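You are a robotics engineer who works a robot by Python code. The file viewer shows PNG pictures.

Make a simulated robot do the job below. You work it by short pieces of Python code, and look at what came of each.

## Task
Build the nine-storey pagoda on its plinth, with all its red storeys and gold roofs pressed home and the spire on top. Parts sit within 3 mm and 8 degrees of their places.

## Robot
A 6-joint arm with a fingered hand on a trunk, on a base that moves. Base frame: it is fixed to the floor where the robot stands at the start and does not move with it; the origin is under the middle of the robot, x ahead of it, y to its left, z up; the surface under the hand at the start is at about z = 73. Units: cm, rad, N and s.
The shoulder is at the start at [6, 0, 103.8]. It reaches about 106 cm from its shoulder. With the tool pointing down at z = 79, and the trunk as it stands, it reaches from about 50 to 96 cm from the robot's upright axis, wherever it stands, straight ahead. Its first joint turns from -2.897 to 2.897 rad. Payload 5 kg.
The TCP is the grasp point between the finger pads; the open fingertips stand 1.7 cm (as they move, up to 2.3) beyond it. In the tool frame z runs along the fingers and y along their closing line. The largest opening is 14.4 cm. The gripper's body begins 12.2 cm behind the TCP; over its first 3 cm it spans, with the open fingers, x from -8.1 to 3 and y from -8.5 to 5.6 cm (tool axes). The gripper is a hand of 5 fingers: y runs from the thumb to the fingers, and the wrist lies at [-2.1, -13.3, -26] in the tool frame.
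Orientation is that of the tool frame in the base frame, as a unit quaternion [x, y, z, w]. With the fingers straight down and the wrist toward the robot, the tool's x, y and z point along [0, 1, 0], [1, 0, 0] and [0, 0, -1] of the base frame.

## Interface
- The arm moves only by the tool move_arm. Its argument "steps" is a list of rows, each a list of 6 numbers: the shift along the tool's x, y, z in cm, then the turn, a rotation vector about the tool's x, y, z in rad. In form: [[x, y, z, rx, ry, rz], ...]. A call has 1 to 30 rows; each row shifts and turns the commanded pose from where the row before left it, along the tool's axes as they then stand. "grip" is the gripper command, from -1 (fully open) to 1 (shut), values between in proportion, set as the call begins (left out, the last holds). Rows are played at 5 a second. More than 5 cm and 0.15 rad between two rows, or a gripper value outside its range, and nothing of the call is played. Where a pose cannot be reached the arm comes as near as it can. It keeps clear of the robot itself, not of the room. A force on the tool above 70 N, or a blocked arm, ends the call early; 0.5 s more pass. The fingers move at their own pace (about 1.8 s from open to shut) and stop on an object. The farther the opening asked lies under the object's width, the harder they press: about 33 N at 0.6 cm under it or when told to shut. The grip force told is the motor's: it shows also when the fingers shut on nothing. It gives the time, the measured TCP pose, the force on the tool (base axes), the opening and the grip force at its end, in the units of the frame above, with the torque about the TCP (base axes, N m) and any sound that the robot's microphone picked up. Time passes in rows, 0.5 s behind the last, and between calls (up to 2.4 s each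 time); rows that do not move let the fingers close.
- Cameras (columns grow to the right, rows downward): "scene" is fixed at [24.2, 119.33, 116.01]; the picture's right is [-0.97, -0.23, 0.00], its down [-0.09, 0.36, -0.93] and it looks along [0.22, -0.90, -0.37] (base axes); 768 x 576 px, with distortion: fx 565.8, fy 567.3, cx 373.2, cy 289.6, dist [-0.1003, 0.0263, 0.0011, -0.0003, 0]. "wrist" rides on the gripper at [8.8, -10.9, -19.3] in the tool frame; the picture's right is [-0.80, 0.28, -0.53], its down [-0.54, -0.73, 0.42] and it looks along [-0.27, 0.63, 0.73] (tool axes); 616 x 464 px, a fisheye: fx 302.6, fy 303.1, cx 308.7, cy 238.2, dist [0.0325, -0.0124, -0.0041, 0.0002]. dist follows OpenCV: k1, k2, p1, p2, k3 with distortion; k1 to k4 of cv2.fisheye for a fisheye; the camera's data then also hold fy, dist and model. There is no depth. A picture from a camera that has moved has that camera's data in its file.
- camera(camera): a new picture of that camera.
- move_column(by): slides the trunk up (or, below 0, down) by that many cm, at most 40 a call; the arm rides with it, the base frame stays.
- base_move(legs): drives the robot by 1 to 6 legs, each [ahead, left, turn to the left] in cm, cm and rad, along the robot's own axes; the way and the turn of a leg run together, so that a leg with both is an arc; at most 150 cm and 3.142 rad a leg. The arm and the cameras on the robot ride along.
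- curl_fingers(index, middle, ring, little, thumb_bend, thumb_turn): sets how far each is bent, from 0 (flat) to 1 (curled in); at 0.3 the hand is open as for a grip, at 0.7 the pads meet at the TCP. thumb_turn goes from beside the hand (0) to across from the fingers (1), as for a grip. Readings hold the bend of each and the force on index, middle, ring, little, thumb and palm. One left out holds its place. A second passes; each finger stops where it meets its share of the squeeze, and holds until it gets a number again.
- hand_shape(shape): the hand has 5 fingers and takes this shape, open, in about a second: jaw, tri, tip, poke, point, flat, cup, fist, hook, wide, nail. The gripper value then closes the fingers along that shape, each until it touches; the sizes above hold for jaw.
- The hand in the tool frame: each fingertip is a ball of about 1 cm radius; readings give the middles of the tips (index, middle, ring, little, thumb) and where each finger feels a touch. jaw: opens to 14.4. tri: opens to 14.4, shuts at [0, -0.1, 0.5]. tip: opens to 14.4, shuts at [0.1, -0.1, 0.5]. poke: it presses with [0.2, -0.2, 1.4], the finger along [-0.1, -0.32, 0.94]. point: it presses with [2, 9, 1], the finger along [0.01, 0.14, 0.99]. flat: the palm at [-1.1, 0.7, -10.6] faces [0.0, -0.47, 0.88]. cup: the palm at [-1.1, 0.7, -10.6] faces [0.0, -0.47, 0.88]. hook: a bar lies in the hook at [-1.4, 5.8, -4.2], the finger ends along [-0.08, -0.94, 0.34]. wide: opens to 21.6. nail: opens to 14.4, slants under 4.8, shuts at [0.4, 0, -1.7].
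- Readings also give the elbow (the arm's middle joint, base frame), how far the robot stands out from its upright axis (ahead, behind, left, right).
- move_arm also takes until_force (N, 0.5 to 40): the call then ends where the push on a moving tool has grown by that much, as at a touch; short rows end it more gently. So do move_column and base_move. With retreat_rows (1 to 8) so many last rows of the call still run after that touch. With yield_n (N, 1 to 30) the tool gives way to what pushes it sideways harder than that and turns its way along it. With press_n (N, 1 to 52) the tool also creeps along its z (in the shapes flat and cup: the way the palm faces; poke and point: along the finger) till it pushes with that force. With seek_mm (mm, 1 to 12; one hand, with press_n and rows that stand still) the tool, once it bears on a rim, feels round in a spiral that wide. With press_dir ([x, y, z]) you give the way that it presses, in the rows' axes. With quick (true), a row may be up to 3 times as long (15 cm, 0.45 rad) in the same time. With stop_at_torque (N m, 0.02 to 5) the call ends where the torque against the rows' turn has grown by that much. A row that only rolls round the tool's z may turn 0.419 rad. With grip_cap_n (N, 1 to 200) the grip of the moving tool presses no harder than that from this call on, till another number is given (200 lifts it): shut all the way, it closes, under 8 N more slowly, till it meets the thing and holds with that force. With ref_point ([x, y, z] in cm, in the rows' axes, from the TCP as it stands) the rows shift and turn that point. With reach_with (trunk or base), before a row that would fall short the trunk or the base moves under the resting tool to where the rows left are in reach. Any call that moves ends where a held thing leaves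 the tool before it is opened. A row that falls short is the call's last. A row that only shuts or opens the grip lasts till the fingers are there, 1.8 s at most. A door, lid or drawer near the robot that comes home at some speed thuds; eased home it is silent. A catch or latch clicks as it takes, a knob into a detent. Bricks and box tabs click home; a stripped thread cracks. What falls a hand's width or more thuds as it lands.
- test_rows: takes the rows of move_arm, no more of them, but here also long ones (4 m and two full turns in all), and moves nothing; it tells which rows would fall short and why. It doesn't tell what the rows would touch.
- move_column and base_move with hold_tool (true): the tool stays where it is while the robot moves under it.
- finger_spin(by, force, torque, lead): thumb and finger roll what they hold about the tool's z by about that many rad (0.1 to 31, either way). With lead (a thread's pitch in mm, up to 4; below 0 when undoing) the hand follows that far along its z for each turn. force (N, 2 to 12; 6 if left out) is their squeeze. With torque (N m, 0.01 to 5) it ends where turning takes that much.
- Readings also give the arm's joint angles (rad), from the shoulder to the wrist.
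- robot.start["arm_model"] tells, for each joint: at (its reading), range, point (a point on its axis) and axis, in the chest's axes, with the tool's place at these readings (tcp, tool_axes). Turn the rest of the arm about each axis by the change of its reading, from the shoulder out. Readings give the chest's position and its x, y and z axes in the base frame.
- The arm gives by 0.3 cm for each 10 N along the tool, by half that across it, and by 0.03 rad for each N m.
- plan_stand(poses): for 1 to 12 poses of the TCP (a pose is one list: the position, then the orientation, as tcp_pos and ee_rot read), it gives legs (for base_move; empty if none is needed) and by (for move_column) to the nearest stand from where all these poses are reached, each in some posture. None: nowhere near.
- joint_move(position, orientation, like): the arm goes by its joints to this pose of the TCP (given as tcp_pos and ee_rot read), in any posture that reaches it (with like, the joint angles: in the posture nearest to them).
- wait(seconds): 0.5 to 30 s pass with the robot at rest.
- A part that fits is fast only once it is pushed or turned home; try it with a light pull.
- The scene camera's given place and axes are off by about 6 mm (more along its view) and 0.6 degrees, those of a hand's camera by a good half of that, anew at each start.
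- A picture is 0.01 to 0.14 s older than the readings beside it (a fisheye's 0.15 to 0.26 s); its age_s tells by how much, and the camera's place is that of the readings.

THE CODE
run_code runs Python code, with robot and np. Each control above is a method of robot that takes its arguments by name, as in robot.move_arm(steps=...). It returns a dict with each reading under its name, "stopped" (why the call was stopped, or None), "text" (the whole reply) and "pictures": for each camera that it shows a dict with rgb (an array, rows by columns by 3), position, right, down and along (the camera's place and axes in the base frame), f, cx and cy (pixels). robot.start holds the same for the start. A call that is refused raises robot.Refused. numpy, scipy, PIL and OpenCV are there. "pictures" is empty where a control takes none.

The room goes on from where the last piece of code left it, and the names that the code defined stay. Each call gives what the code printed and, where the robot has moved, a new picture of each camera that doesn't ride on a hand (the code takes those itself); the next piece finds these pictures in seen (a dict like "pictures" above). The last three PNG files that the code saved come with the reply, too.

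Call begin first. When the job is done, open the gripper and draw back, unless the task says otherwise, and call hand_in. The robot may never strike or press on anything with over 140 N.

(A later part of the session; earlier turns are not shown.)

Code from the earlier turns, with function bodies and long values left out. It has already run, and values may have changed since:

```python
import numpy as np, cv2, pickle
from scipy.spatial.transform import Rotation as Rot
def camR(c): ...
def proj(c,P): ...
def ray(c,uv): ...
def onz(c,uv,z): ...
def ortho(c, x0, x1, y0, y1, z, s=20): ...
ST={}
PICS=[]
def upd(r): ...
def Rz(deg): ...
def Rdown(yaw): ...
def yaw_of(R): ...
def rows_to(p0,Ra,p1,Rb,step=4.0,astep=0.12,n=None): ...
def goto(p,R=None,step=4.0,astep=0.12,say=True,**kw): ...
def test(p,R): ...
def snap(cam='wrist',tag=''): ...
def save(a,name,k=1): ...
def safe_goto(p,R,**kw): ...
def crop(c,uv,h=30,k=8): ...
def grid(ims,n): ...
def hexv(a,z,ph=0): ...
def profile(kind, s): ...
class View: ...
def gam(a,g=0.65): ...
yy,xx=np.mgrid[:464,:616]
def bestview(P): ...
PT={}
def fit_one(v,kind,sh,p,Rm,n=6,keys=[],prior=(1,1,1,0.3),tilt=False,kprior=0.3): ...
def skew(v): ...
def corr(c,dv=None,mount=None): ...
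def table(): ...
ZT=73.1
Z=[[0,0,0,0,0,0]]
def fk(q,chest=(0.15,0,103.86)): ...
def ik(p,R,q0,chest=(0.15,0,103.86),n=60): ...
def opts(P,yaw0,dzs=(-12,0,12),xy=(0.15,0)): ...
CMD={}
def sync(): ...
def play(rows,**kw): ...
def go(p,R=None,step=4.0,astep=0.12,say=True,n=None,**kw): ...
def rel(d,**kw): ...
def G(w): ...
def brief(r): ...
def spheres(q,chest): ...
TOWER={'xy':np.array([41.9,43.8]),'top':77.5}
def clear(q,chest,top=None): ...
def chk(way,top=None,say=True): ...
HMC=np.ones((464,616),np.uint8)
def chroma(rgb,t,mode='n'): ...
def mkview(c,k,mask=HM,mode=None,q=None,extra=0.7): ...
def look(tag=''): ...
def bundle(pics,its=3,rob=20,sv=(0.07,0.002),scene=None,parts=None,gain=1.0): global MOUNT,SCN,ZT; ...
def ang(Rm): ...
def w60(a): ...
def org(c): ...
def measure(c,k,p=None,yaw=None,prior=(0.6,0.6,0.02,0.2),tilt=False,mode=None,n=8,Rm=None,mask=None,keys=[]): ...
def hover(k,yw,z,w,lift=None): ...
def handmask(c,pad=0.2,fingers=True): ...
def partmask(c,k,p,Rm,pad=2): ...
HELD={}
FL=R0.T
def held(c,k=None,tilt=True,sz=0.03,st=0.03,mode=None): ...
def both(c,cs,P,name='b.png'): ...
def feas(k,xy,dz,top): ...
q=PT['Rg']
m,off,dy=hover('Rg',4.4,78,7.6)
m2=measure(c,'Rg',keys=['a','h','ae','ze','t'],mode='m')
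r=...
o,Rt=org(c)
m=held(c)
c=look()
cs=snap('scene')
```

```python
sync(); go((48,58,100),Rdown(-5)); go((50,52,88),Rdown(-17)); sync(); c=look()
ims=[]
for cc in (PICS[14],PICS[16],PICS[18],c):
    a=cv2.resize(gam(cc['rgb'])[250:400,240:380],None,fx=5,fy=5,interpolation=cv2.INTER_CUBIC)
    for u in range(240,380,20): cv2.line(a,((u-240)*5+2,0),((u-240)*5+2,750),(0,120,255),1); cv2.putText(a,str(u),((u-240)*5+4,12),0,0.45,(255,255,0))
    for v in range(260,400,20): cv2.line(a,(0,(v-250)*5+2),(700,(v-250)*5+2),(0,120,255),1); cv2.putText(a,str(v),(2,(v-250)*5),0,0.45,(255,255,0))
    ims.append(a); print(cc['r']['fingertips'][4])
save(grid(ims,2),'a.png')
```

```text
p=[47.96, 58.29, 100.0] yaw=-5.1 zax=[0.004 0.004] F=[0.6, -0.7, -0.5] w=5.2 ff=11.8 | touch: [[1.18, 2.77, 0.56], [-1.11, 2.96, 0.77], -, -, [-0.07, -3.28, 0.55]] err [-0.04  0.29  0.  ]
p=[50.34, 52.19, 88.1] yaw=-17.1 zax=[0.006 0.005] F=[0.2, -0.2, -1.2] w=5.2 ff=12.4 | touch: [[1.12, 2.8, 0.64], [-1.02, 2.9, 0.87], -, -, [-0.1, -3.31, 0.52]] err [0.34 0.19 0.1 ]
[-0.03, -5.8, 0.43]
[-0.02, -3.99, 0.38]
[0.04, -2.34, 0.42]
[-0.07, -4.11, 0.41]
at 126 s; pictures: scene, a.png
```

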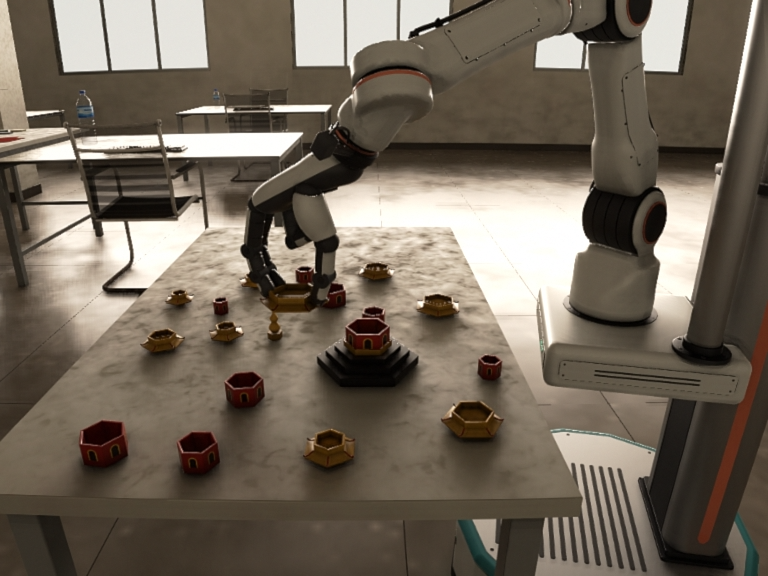

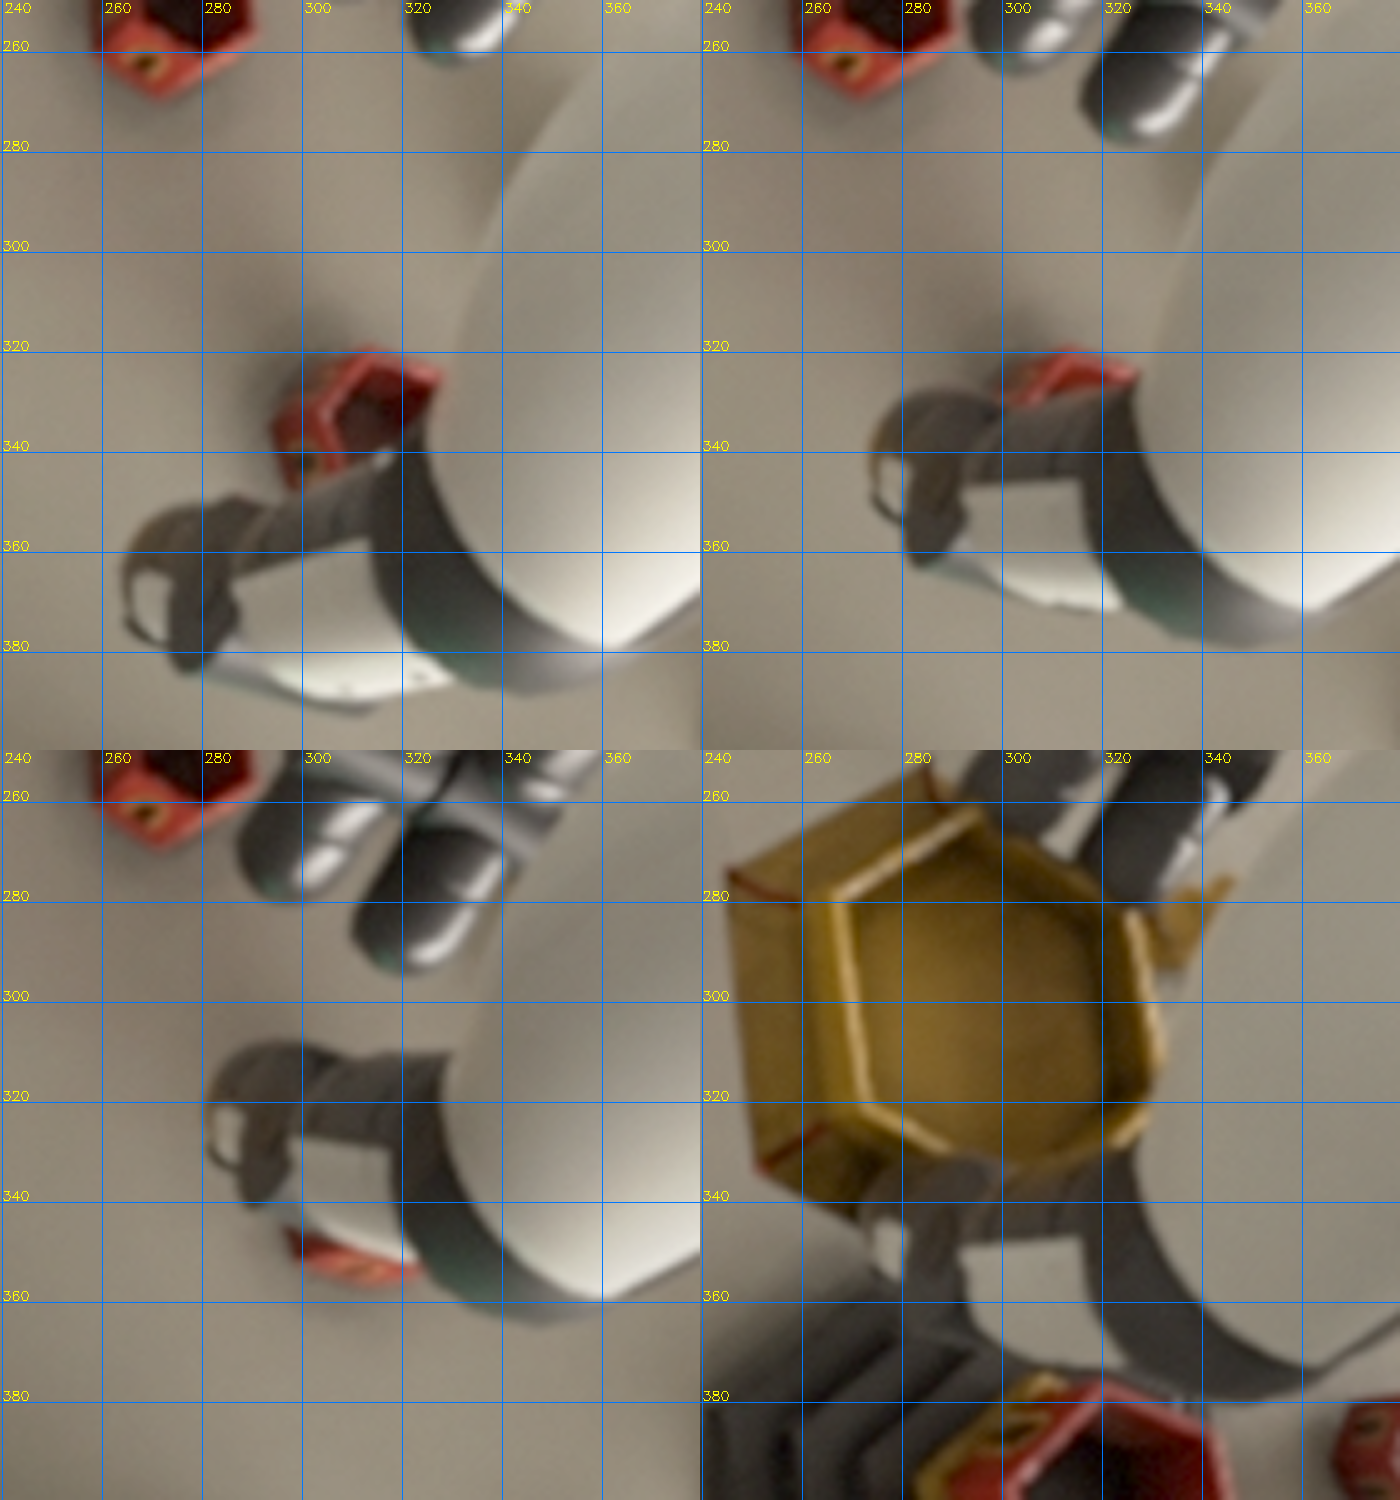

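```python
TH={-5.8:[(357,262),(340,288),(330,316),(324,334),(298,348),(286,348),(272,352),(264,364),(264,375),(277,385),(310,393),(345,389),(380,370)],
-3.99:[(352,260),(339,284),(330,310),(326,326),(300,331),(288,327),(278,330),(272,341),(274,351),(282,364),(310,372),(348,380),(380,362)],
-2.34:[(351,258),(340,279),(333,298),(329,310),(308,311),(296,307),(286,311),(280,321),(282,332),(289,342),(312,350),(348,365),(380,350)]}
from scipy.interpolate import interp1d
THI=interp1d(list(TH),np.array(list(TH.values()),float),axis=0,fill_value='extrapolate')
_hm=handmask
def handmask(c,pad=0.2,fingers=True):
    if c['model']!='fisheye': return _hm(c,pad,fingers)
    m=np.zeros((464,616),np.uint8); P=np.vstack([[(420,215),(375,235)],THI(c['r']['fingertips'][4][1]),[(450,320),(616,320),(616,200)]])
    cv2.fillPoly(m,[np.round(P).astype(np.int32)],1); m=1-cv2.dilate(m,cv2.getStructuringElement(cv2.MORPH_ELLIPSE,(7,7)))
    if fingers:
        f=_hm(c,pad,True); f[(yy>262)&(xx>322+(262-yy)*0.0)&(yy>300)]=1; f[yy>300]=1; m&=f
    return m&HMC
for k,q in PT.items():
    if q['kind']=='R': q['sh'].update(h=2.15,ze=0.68,zc=1.3,zf=1.3,a=q['sh']['ae']-1.17)
for cc in [x for x in PICS[-7:] if x['cam']=='wrist']:
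    for md in ('n','m'): m=held(cc,mode=md,st=0.05)
ims=[m['im']]
m=measure(c,'Rg',p=m['p'],Rm=m['R'],prior=(.3,.3,.03,.1,.05,.05),tilt=True,mode='m',mask=handmask(corr(c),fingers=False),keys=['a','ae','t']); print(m['sh']); ims.append(m['im'])
save(np.hstack(ims),'a.png')
```

```text
held t [ 0.06 -0.3   2.61] rot(tool xyz deg) [ 2.5 -1.6  1.5] world [69.01 59.23 72.95] yaw 2.6 rms 3.8
held t [ 0.14 -0.39  2.62] rot(tool xyz deg) [4.4 0.4 1.6] world [68.91 59.31 72.93] yaw 2.6 rms 4.1
held t [-0.01 -0.23  2.61] rot(tool xyz deg) [4.9 0.7 0.8] world [69.1  58.94 81.61] yaw 3.4 rms 3.8
held t [ 0.08 -0.34  2.62] rot(tool xyz deg) [6.5 2.5 1. ] world [68.99 59.03 81.61] yaw 3.4 rms 4.5
held t [-0.03 -0.16  2.63] rot(tool xyz deg) [ 0.3 -1.6  1.7] world [ 45.15  67.35 113.8 ] yaw -1.5 rms 4.5
held t [ 0.06 -0.3   2.62] rot(tool xyz deg) [2.4 0.2 1.9] world [ 45.01  67.43 113.8 ] yaw -1.7 rms 4.6
held t [-0.12  0.    2.61] rot(tool xyz deg) [-1.7 -4.   1. ] world [50.39 51.97 85.59] yaw -18.1 rms 4.0
held t [-0.1  -0.04  2.61] rot(tool xyz deg) [-0.5 -3.8  1.2] world [50.36 52.01 85.59] yaw -18.3 rms 4.5
{'ae': np.float64(4.115989160781575), 'a': np.float64(2.898904410931959), 'h': 2.15, 't': np.float64(0.46932792447799854), 'ze': 0.68, 'zc': 1.3, 'zf': 1.3, 'cv': 0.08}
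at 126 s; pictures: a.png
```

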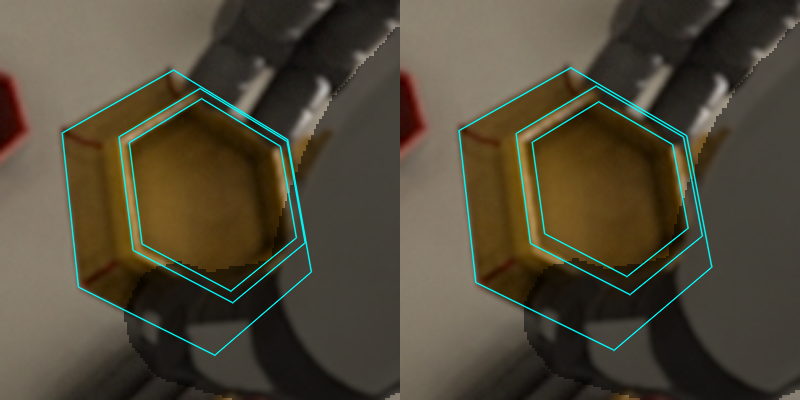

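```python
for cc in [x for x in PICS[-7:] if x['cam']=='wrist']:
    m=held(cc,tilt=False)
HELD.update(t=m['t'],R=m['Rt'])
TOWER.update(xy=np.array([41.92,43.89]),yaw=43.0,top=79.3)
def pose_for(P,yw):
    # tool pose that puts the held part's foot at P with the part's yaw = yw
    dy=ang(Rdown(0)@HELD['R'])
    R=Rdown(yw-dy); return np.array(P)-R@HELD['t'],R
p,R=pose_for((*TOWER['xy'],80.2),-17); go(p+[0,0,3],R); go(p,R)
c=look(); cs=snap('scene'); both(c,cs,(*TOWER['xy'],80)); print(org(c)[0],p)
ms=measure(cs,'Rg',p=(*TOWER['xy'],80.2),yaw=43,prior=(0.3,0.05,0.3,0.1),mode='c',mask=handmask(corr(cs),pad=0)); print(ms['p'],ms['yaw']); save(ms['im'],'a.png')
```

```text
held t [ 0.09 -0.24  2.63] rot(tool xyz deg) [-0.  -0.   1.3] world [69.06 59.27 72.93] yaw 2.9 rms 3.9
held t [-0.   -0.14  2.65] rot(tool xyz deg) [0.  0.  0.6] world [69.2  58.96 81.58] yaw 3.6 rms 4.0
held t [ 0.02 -0.19  2.62] rot(tool xyz deg) [-0.   0.   1.6] world [ 45.12  67.39 113.8 ] yaw -1.4 rms 4.6
held t [-0.01 -0.1   2.61] rot(tool xyz deg) [-0.  -0.   0.6] world [50.33 52.11 85.59] yaw -17.7 rms 4.3
p=[41.89, 43.88, 85.95] yaw=-16.4 zax=[ 0.001 -0.002] F=[0.2, 0.7, -1.2] w=5.2 ff=12.0 | touch: [[1.2, 2.76, 0.57], [-1.1, 2.84, 0.75], -, -, [-0.13, -3.18, 0.52]] err [-0.13  0.01  0.14]
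p=[41.81, 43.8, 82.92] yaw=-16.4 zax=[-0.001 -0.006] F=[0.4, -0.2, -0.7] w=5.2 ff=12.3 | touch: [[1.21, 2.73, 0.54], [-1.11, 2.8, 0.8], -, -, [-0.07, -3.2, 0.46]] err [-0.21 -0.07  0.11]
[41.72401689 43.81985699 83.15409929] [42.01520522 43.87024131 82.80689542]
[41.76402194 43.87705899 80.37366182] 45.57094477521874
at 128 s; pictures: scene, b.png, a.png
```

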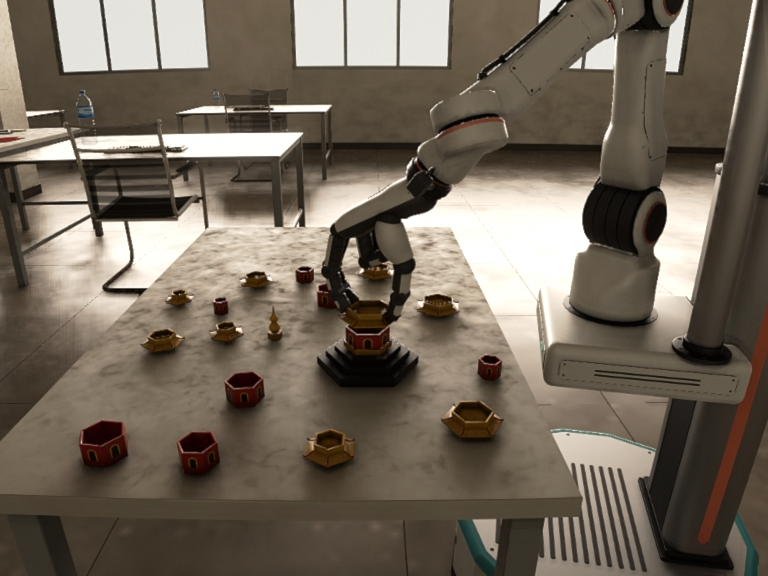

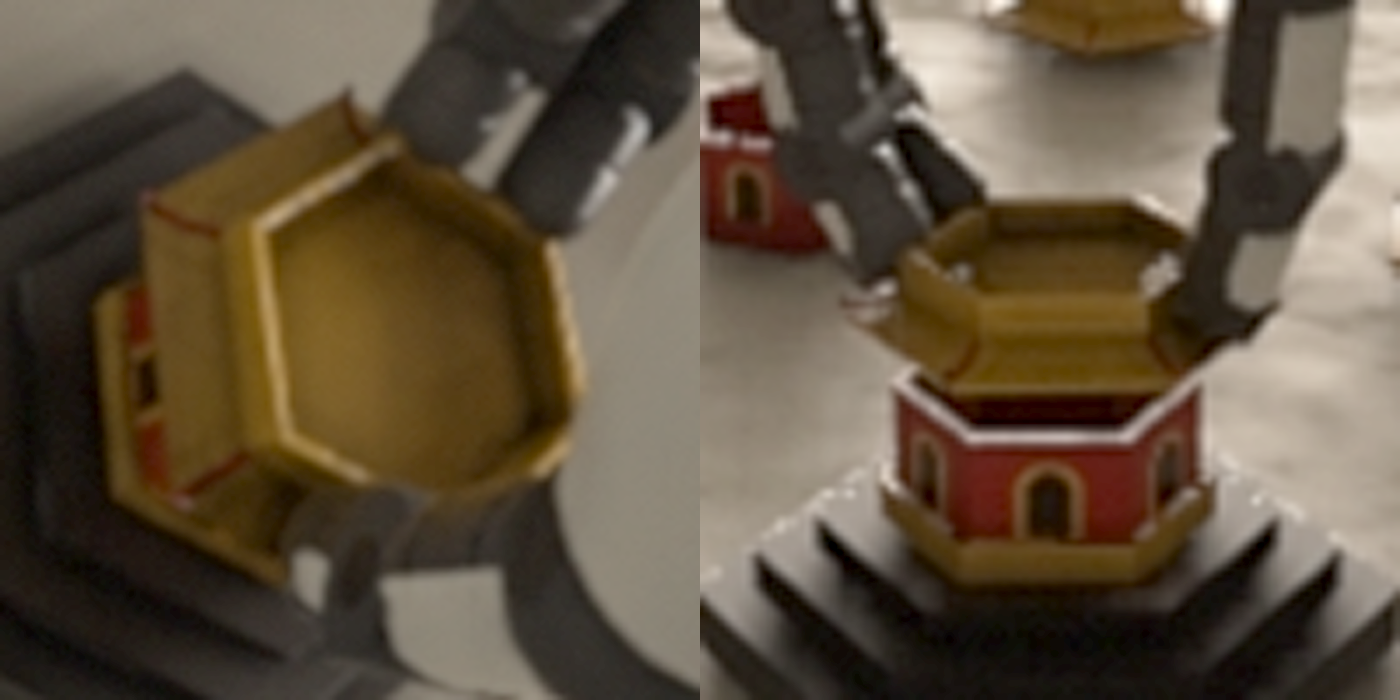

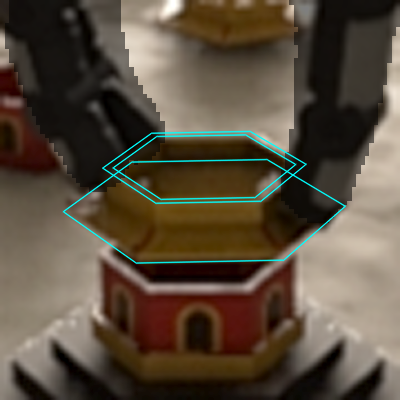

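```python
def where():
    c=look(); o,Rt=org(c); 
    Rm=Rot.from_matrix([Rt,ST['R']]).mean().as_matrix()
    return (o+ST['p'])/2,Rm,c
def servo(p,R,n=3,tol=0.06):
    for i in range(n):
        o,Rm,c=where(); d=p-o; dy=w60(yaw_of(R)-yaw_of(Rm))
        print(' servo off',d.round(2),'dyaw %.1f'%dy,'lean',Rm[:2,2].round(3))
        if np.linalg.norm(d[:2])<tol and abs(dy)<0.5: break
        go(CMD['p']+d*[0.9,0.9,0.7],Rz(dy*0.8)@CMD['R'],say=False)
    return c
p,R=pose_for((*TOWER['xy'],79.9),-17); servo(p,R)
r=rel((0,0,-1.5),step=0.07,until_force=3)
r=upd(robot.wait(seconds=0.5)); print(brief(r),r['torque'],'foot z',ST['p'][2]-HELD['t'][2])
c=look(); cs=snap('scene'); both(c,cs,(*TOWER['xy'],80))
```

```text
servo off [ 0.26  0.05 -0.54] dyaw 0.0 lean [ 0.001 -0.005]
 servo off [-0.1  -0.03 -0.13] dyaw 0.1 lean [-0.001 -0.005]
 servo off [-0.09  0.08 -0.  ] dyaw 0.1 lean [-0.    -0.005]
p=[42.04, 43.82, 81.79] yaw=-16.4 zax=[-0.001 -0.006] F=[0.7, -0.7, 0.5] w=5.31 ff=12.2 STOP:stopped in row 12: the force on the tool changed by as much as was asked; the commanded pose now lies on the row's line, as far along as the tool got | touch: [[1.21, 2.83, 0.65], [-1.33, 2.89, 0.78], -, -, [-0.14, -3.31, 0.62]] | stopped in row 12: the force on the tool changed by as much as was asked; the commanded pose now lies on the row's line, as far along as the tool got err [-0.04 -0.15  0.96]
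p=[42.04, 43.82, 81.79] yaw=-16.4 zax=[-0.001 -0.006] F=[1.4, -0.1, 0.9] w=5.31 ff=12.4 | mean force: [1.4, -0.46, 0.31] | touch: [[1.17, 2.78, 0.62], [-1.37, 2.91, 0.71], -, -, [-0.13, -3.27, 0.59]] [-0.03, 0.04, 0.04] foot z 79.18310457754627
at 136 s; pictures: scene, b.png
```

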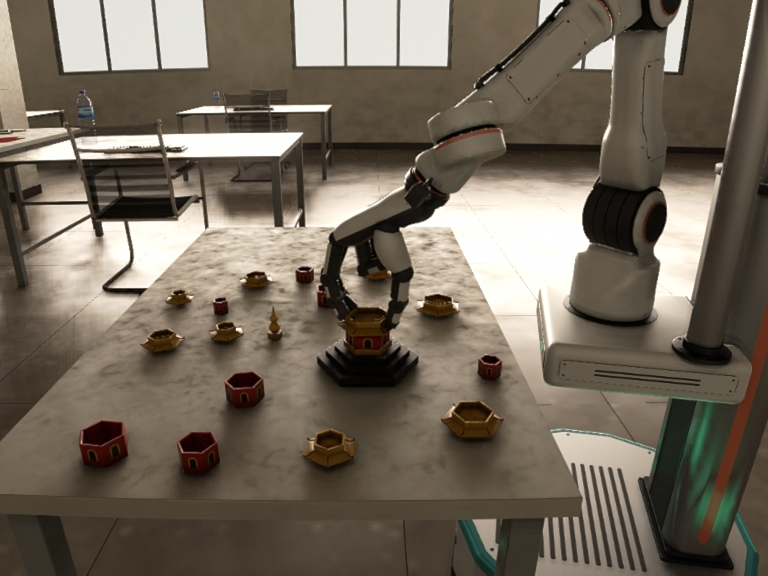

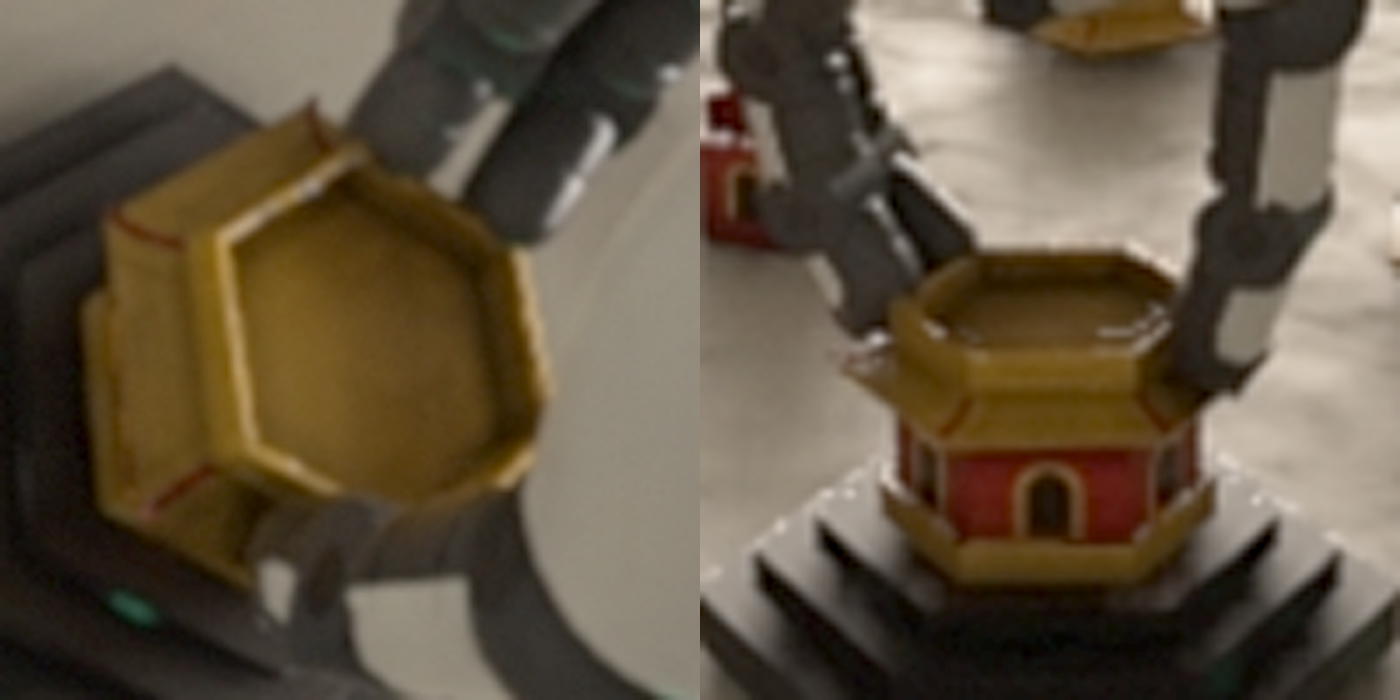

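```python
def press(fs=(4,8,12),n=8,**kw):
    heard=False
    for f in fs:
        r=play(Z*n,press_n=f,**kw); print(' press',f,'foot %.2f'%(ST['p'][2]-HELD['t'][2]),brief(r))
        if 'snap' in r['text']: heard=True
        if r['stopped']: break
    return heard
press((4,8,12))
c=look(); cs=snap('scene'); both(c,cs,(*TOWER['xy'],80))
```

```text
press 4 foot 79.13 p=[42.06, 43.81, 81.74] yaw=-16.4 zax=[-0.001 -0.006] F=[2.0, 0.7, 2.7] w=5.29 ff=11.7 | mean force: [1.77, -0.01, 2.63] | touch: [[1.23, 2.77, 0.64], [-1.42, 2.89, 0.91], -, -, [-0.09, -3.34, 0.61]]
 press 8 foot 79.03 p=[41.99, 43.75, 81.64] yaw=-16.4 zax=[-0.001 -0.006] F=[1.1, -0.4, 6.2] w=5.33 ff=12.4 | mean force: [0.96, -1.16, 6.78] | touch: [[1.27, 2.79, 0.68], [-1.43, 2.99, 0.92], -, -, [0.05, -3.31, 0.69]]
 press 12 foot 78.74 p=[42.09, 43.81, 81.35] yaw=-16.5 zax=[ 0.016 -0.011] F=[1.6, -3.1, 11.2] w=5.35 ff=11.8 | mean force: [1.71, -3.12, 9.29] | touch: [[1.39, 3.1, 0.97], [-1.73, 3.11, 1.23], -, -, [0.0, -3.33, 0.54]] | heard: snap
at 142 s; pictures: scene, b.png
```

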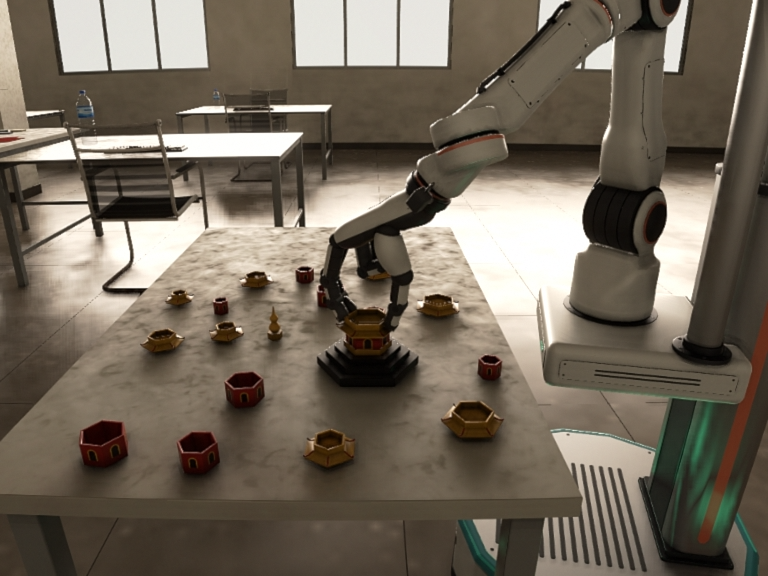

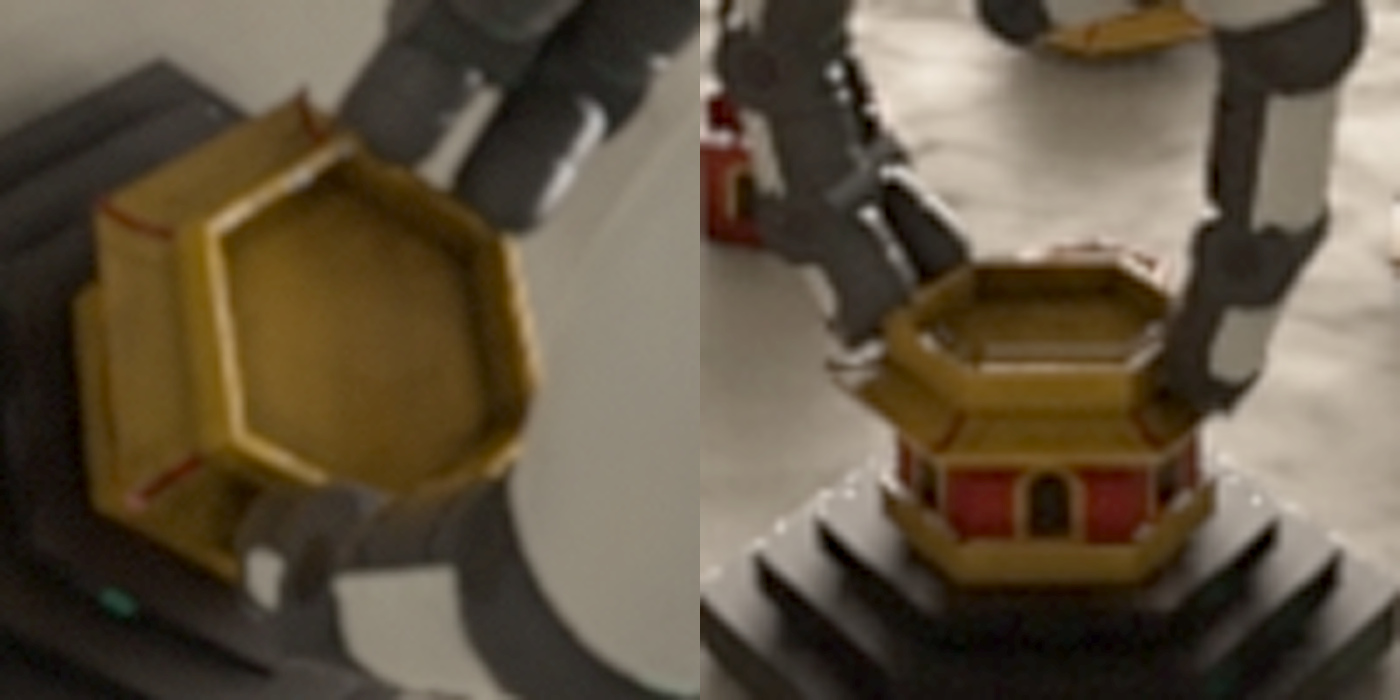

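```python
def release(w,up=6):
    f=max(ST['r']['force'][2],0)
    r=rel((0,0,min(0.7,0.045*f)),say=False); print(' unload',r['force'])
    r=play(Z*3,grip=G(w)); print(' open',brief(r))
    rel((0,0,up),step=1.2,say=False); sync()
def path(way,**kw):
    out=chk(way)
    if min(o[0] for o in out)<kw.pop('minclear',1.0) or max(o[2] for o in out)>0.2: raise RuntimeError('path not clear')
    for p,R in way:
        r=go(p,R,say=False,**kw)
        if r['stopped'] or 'out of reach' in r['text']: raise RuntimeError(brief(r))
    print(' at',brief(r))
def checktop(k,z,view=True):
    cs=snap('scene'); ims=[]
    ms=measure(cs,k,p=(*TOWER['xy'],z),yaw=TOWER['yaw'],prior=(0.3,0.03,0.3,0.1),mode='c',mask=handmask(corr(cs),pad=0)); print(' scene top',ms['p'].round(2),'%.1f rms %.1f'%(ms['yaw'],ms['rms'])); ims.append(ms['im'])
    c=look('tw'); m=measure(c,k,p=(*TOWER['xy'],z),yaw=TOWER['yaw'],prior=(0.3,0.3,0.03,0.1),mode='c'); print(' wrist top',m['p'].round(2),'%.1f rms %.1f'%(m['yaw'],m['rms'])); ims.append(m['im'])
    ims.append(gam(crop(cs,proj(corr(cs),(*TOWER['xy'],z-1))[0],50,4)))
    save(np.hstack(ims),'t.png'); return m,ms
def pick(k,yw,zg,cap=15,extra=1.9,hz=78.3):
    q=PT[k]; w=2*q['sh']['a']+extra
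    m,off,dy=hover(k,yw,hz,w+0.4)
    if np.linalg.norm(m['p'][:2]-q['p'][:2])>0.5 or m['rms']>9 or abs(dy)>5:
        save(m['im'],'a.png'); raise RuntimeError('part not where expected')
    o,Rt=org(PICS[-1]); z=(o[2]+ST['p'][2])/2
    go(CMD['p']+[off[0],off[1],0],Rz(dy*0.7)@CMD['R'],say=False)
    r=rel((0,0,zg-z),step=0.3,until_force=3.5)
    if r['stopped']: raise RuntimeError('touch on the way down')
    r=play(Z*5,grip=1,grip_cap_n=cap); print(' grip',brief(r),r['fingertips'][0],r['fingertips'][1],r['fingertips'][4])
    c=look(); o,Rt=org(c)
    HELD.update(k=k,t=np.array([0,-0.1,(o[2]+ST['p'][2])/2-ZT]),R=FL.copy()); m1=held(c,tilt=False); HELD['t0']=m1['t']
    rel((0,0,1.2),step=0.4,say=False); r=rel((0,0,6)); c=look(); m2=held(c,tilt=False)
    HELD.update(t=np.r_[m2['t'][:2],HELD['t'][2]],R=m2['Rt'])
    save(np.hstack([m['im'],m1['im'],m2['im']]),'a.png')
release(7.6)
go((46,40,88),Rdown(-17)); checktop('Rg',78.75); TOWER['top']=80.9
q=PT['Sb']; q['sh'].update(h=3.1,a=2.65)
path([((*q['p'][:2],86),Rdown(-40))])
pick('Sb',-39.9,75.55)
```

```text
unload [1.1, -3.2, 5.2]
 open p=[42.1, 43.79, 81.35] yaw=-16.4 zax=[ 0.015 -0.014] F=[-0.1, 0.4, 0.9] w=7.62 ff=0.2 | mean force: [-0.07, -0.22, -0.08]
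p=[46.05, 39.99, 88.11] yaw=-16.7 zax=[0. 0.] F=[-0.2, -0.1, 0.9] w=7.63 ff=0.1 err [ 0.05 -0.01  0.11]
 scene top [41.97 43.9  78.58] 43.2 rms 6.0
 wrist top [41.98 43.97 78.78] 44.0 rms 5.4
clear,manip,err [(5.3, 10.7, 0.0)] q [-0.32  0.02  0.    2.02 -1.01  1.01  1.17]
 at p=[54.4, 22.11, 86.1] yaw=-40.1 zax=[-0.    -0.004] F=[-0.3, -0.4, -0.2] w=7.63 ff=0.0
p=[54.22, 22.19, 78.53] yaw=-40.0 zax=[ 0.001 -0.006] F=[0.1, -0.1, -1.6] w=7.63 ff=0.0 err [-0.19  0.13  0.23]
Sb fit [54.28 21.97 72.92] yaw 20.4 rms 7.3 vis 0.95 stored [54.41 22.06 72.95] tool org [54.09 22.16 78.58] off [ 0.19 -0.19] dyaw 0.5
p=[54.56, 21.94, 75.49] yaw=-39.6 zax=[0. 0.] F=[0.5, -0.5, -0.5] w=7.63 ff=0.1 err [-0.04  0.08  0.21]
 grip p=[54.55, 21.92, 75.49] yaw=-39.6 zax=[0.002 0.001] F=[-1.1, -0.2, -0.1] w=4.76 ff=14.9 | mean force: [0.12, 0.0, -0.12] | touch: [[1.17, 2.54, 0.6], [-1.29, 2.5, 0.53], -, -, [0.06, -2.87, 0.42]] [1.16, 3.29, 0.62] [-1.29, 3.19, 0.54] [-0.01, -3.7, 0.39]
held t [-0.17 -0.07  2.55] rot(tool xyz deg) [0.  0.  0.2] world [54.3  21.87 72.99] yaw -39.8 rms 7.5
p=[54.45, 22.02, 82.45] yaw=-39.6 zax=[0.002 0.001] F=[0.0, -0.3, -1.0] w=4.83 ff=15.1 | touch: [[1.2, 2.45, 0.44], [-1.31, 2.52, 0.51], -, -, [-0.06, -2.89, 0.4]] err [-0.15  0.16 -0.03]
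held t [-0.25 -0.01  2.52] rot(tool xyz deg) [ 0.  -0.  -0.8] world [54.26 21.73 80.18] yaw -38.8 rms 6.1
at 158 s; pictures: scene, t.png, a.png
```

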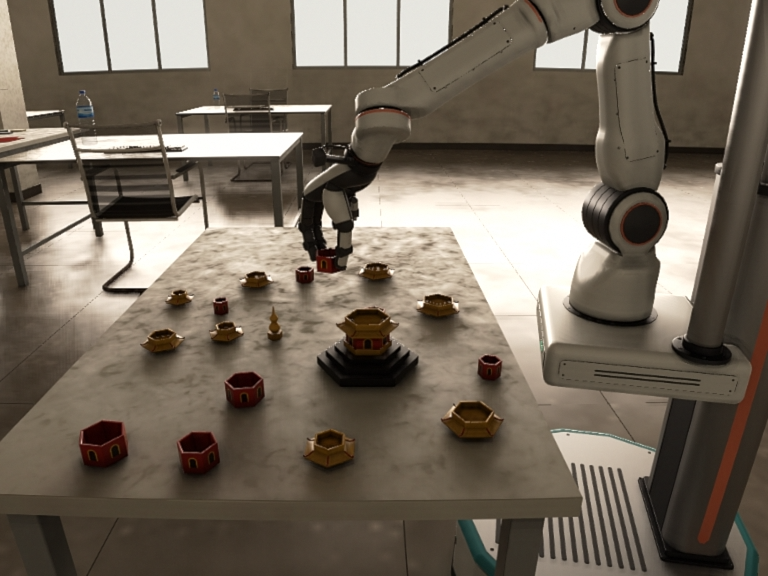

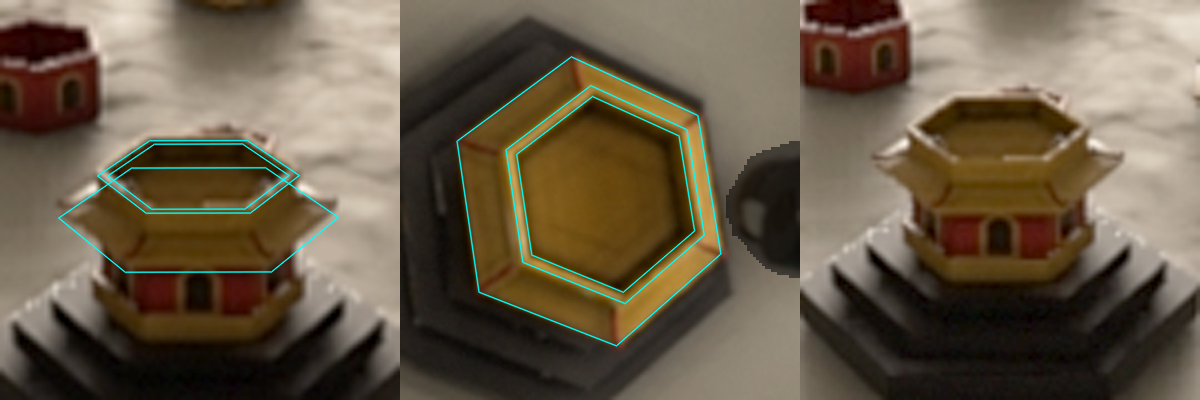

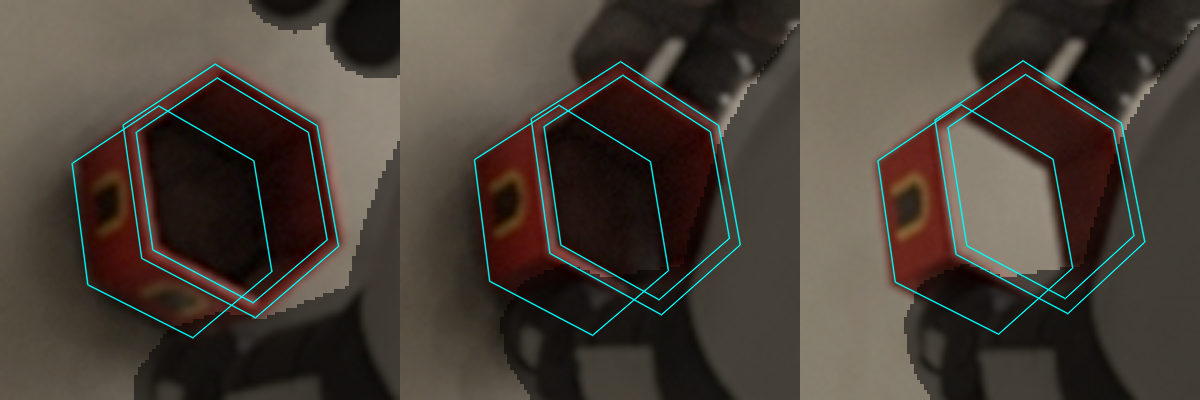

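```python
c=PICS[-1]; o,Rt=org(c); ims=[]
for md in ('n','c','l'):
    m=measure(c,'Sb',p=o+Rt@HELD['t'],Rm=Rt@HELD['R'],prior=(0.3,0.3,0.02,0.1),mask=handmask(corr(c),fingers=False),keys=['a','h','t'],mode=md,n=12)
    print(md,(Rt.T@(m['p']-o)).round(2),'%.1f'%(m['yaw']-yaw_of(Rt)),{k:round(float(v),2) for k,v in m['sh'].items()},m['rms']); ims.append(m['v'].show('S',m['sh'],m['p'],m['R'],520))
save(np.hstack(ims),'a.png')
```

```text
n [-0.3  -0.05  2.57] 0.4 {'a': 2.7, 'h': 3.21, 't': 0.24} 5.7820826
c [-0.28 -0.07  2.57] -0.3 {'a': 2.72, 'h': 2.92, 't': 0.3} 4.028162
l [-0.33  0.03  2.57] 1.5 {'a': 2.8, 'h': 3.41, 't': 0.5} 8.329651
at 158 s; pictures: a.png
```

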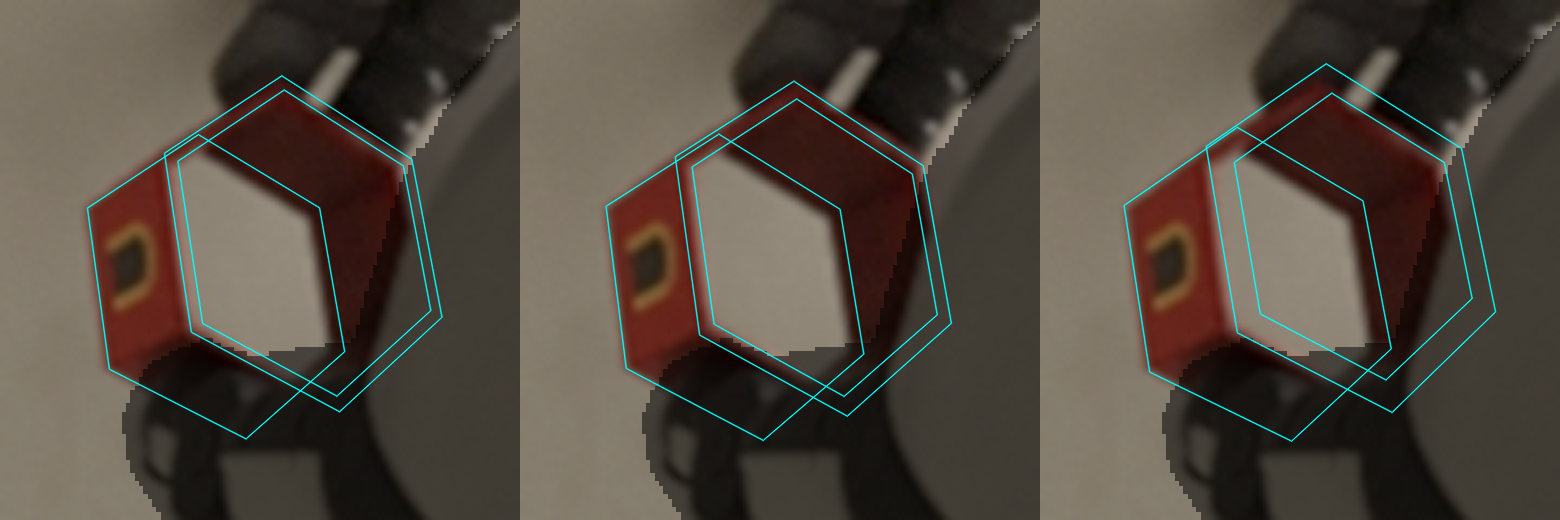

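```python
HELD['t'][:2]=(-0.25,-0.06)
TOWER['xy']=np.array([41.95,43.9])
def place(yw=-17,gap=0.6,fs=(4,8,12)):
    top=TOWER['top']; p,R=pose_for((*TOWER['xy'],top+gap),yw)
    go(p,R,say=False); servo(p,R)
    r=rel((0,0,-gap-1.0),step=0.07,until_force=3,say=False); print(' touch foot %.2f (top %.2f)'%(ST['p'][2]-HELD['t'][2],top),brief(r)[:150])
    ok=False
    for f in fs:
        ok=press((f,)) or ok
        if ok: break
    if ok: press((f+2,),n=4)
    c=look(); cs=snap('scene'); both(c,cs,(*TOWER['xy'],top+0.5)); return ok
def over(yw=-17,via=[],dz=3.5):
    p,R=pose_for((*TOWER['xy'],TOWER['top']+dz),yw)
    path(via+[(p,R)],minclear=-1.5)
over(via=[((54,24,88),Rdown(-35))]); print(place())
```

```text
clear,manip,err [(13.5, 10.3, 0.0), (4.3, 10.8, 0.0)] q [-0.85 -0.05  0.    2.08 -1.04  1.14  1.24]
 at p=[41.91, 44.22, 86.91] yaw=-18.1 zax=[0. 0.] F=[0.1, 0.3, -1.1] w=4.83 ff=15.5 | touch: [[1.17, 2.45, 0.51], [-1.32, 2.47, 0.47], -, -, [-0.13, -2.88, 0.36]]
 servo off [ 0.14  0.08 -0.23] dyaw 0.1 lean [-0.003 -0.001]
 servo off [-0.02 -0.15 -0.03] dyaw -0.3 lean [-0.002 -0.002]
 servo off [ 0.01 -0.04  0.11] dyaw 0.2 lean [-0.003 -0.004]
 touch foot 80.78 (top 80.90) p=[42.13, 44.19, 83.35] yaw=-18.0 zax=[-0.003 -0.002] F=[0.3, 0.0, 0.3] w=4.86 ff=14.8 STOP:stopped in row 11: the force on the tool changed by as muc
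 press 4 foot 80.73 p=[42.1, 44.17, 83.3] yaw=-18.0 zax=[-0.003 -0.002] F=[1.0, 0.0, 3.7] w=4.86 ff=15.1 | mean force: [0.51, -0.01, 3.27] | touch: [[1.14, 2.52, 0.5], [-1.33, 2.51, 0.58], -, -, [0.06, -2.85, 0.42]]
 press 8 foot 80.70 p=[42.17, 44.23, 83.27] yaw=-18.1 zax=[-0.004  0.002] F=[0.8, -0.2, 8.0] w=4.78 ff=14.6 | mean force: [0.97, 0.02, 7.35] | touch: [[1.12, 2.52, 0.54], [-1.18, 2.45, 0.58], -, -, [-0.07, -2.92, 0.34]]
 press 12 foot 80.65 p=[42.18, 44.22, 83.22] yaw=-18.0 zax=[-0.006  0.005] F=[0.8, -1.4, 12.8] w=4.86 ff=14.9 | mean force: [-0.02, -1.0, 11.01] | touch: [[1.19, 2.56, 0.48], [-1.19, 2.45, 0.53], -, -, [-0.12, -2.9, 0.36]]
False
at 173 s; pictures: scene, b.png
```

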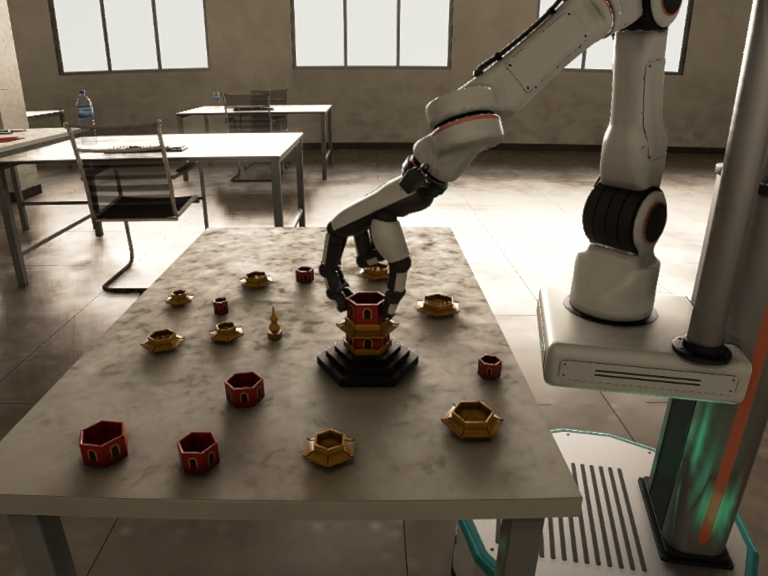

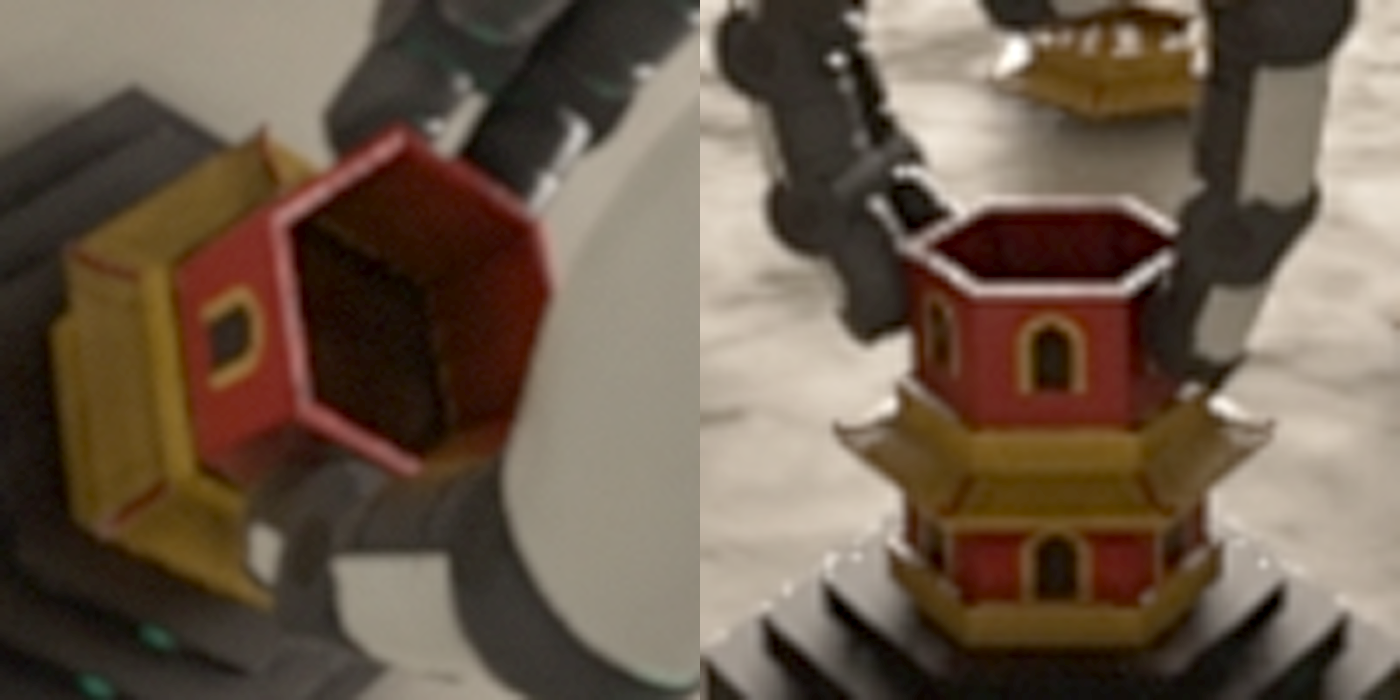

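```python
rel((0,0,0.9),step=0.5); sync(); rel((-0.14,-0.03,0))
r=rel((0,0,-1.2),step=0.07,until_force=3,say=False); print('foot %.2f'%(ST['p'][2]-HELD['t'][2]),brief(r))
r=play(Z*3,press_n=10,seek_mm=2.5); print('foot %.2f'%(ST['p'][2]-HELD['t'][2]),brief(r))
c=look(); cs=snap('scene'); both(c,cs,(*TOWER['xy'],81.4))
```

```text
p=[41.96, 44.23, 83.62] yaw=-18.1 zax=[ 0.001 -0.002] F=[-1.1, -1.0, -1.0] w=4.79 ff=15.0 | touch: [[1.11, 2.44, 0.55], [-1.29, 2.4, 0.53], -, -, [-0.05, -2.85, 0.37]] err [-0.22  0.01 -0.5 ]
p=[42.01, 44.12, 83.64] yaw=-18.1 zax=[ 0.001 -0.004] F=[-0.1, -0.4, 0.2] w=4.79 ff=15.4 | touch: [[1.23, 2.45, 0.53], [-1.17, 2.39, 0.51], -, -, [0.0, -2.91, 0.39]] err [ 0.19 -0.08  0.02]
foot 80.80 p=[41.93, 44.05, 83.37] yaw=-18.1 zax=[ 0.001 -0.002] F=[-0.5, -0.3, -0.1] w=4.76 ff=14.7 STOP:stopped in row 7: the force on the tool changed by as much as was asked; the commanded pose now lies on the row's line, as far along as the tool got | touch: [[1.17, 2.52, 0.56], [-1.17, 2.39, 0.51], -, -, [-0.03, -2.89, 0.42]] | stopped in row 7: the force on the tool changed by as much as was asked; the commanded pose now lies on the row's line, as far along as the tool got
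foot 79.99 p=[42.25, 44.03, 82.56] yaw=-16.7 zax=[-0.007 -0.018] F=[-1.5, -0.1, 0.1] w=4.8 ff=15.2 STOP:stopped in row 3: it sank and bears again, or is held from two sides; the commanded pose is now the measured one | mean force: [-0.3, 0.0, 5.02] | touch: [[1.15, 2.38, 0.47], [-1.17, 2.34, 0.56], -, -, [-0.17, -2.95, 0.38]] | the tool went since the first touch: [0.31, -0.07, -0.87] | heard: snap | stopped in row 3: it sank and bears again, or is held from two sides; the commanded pose is now the measured one
at 183 s; pictures: scene, b.png
```

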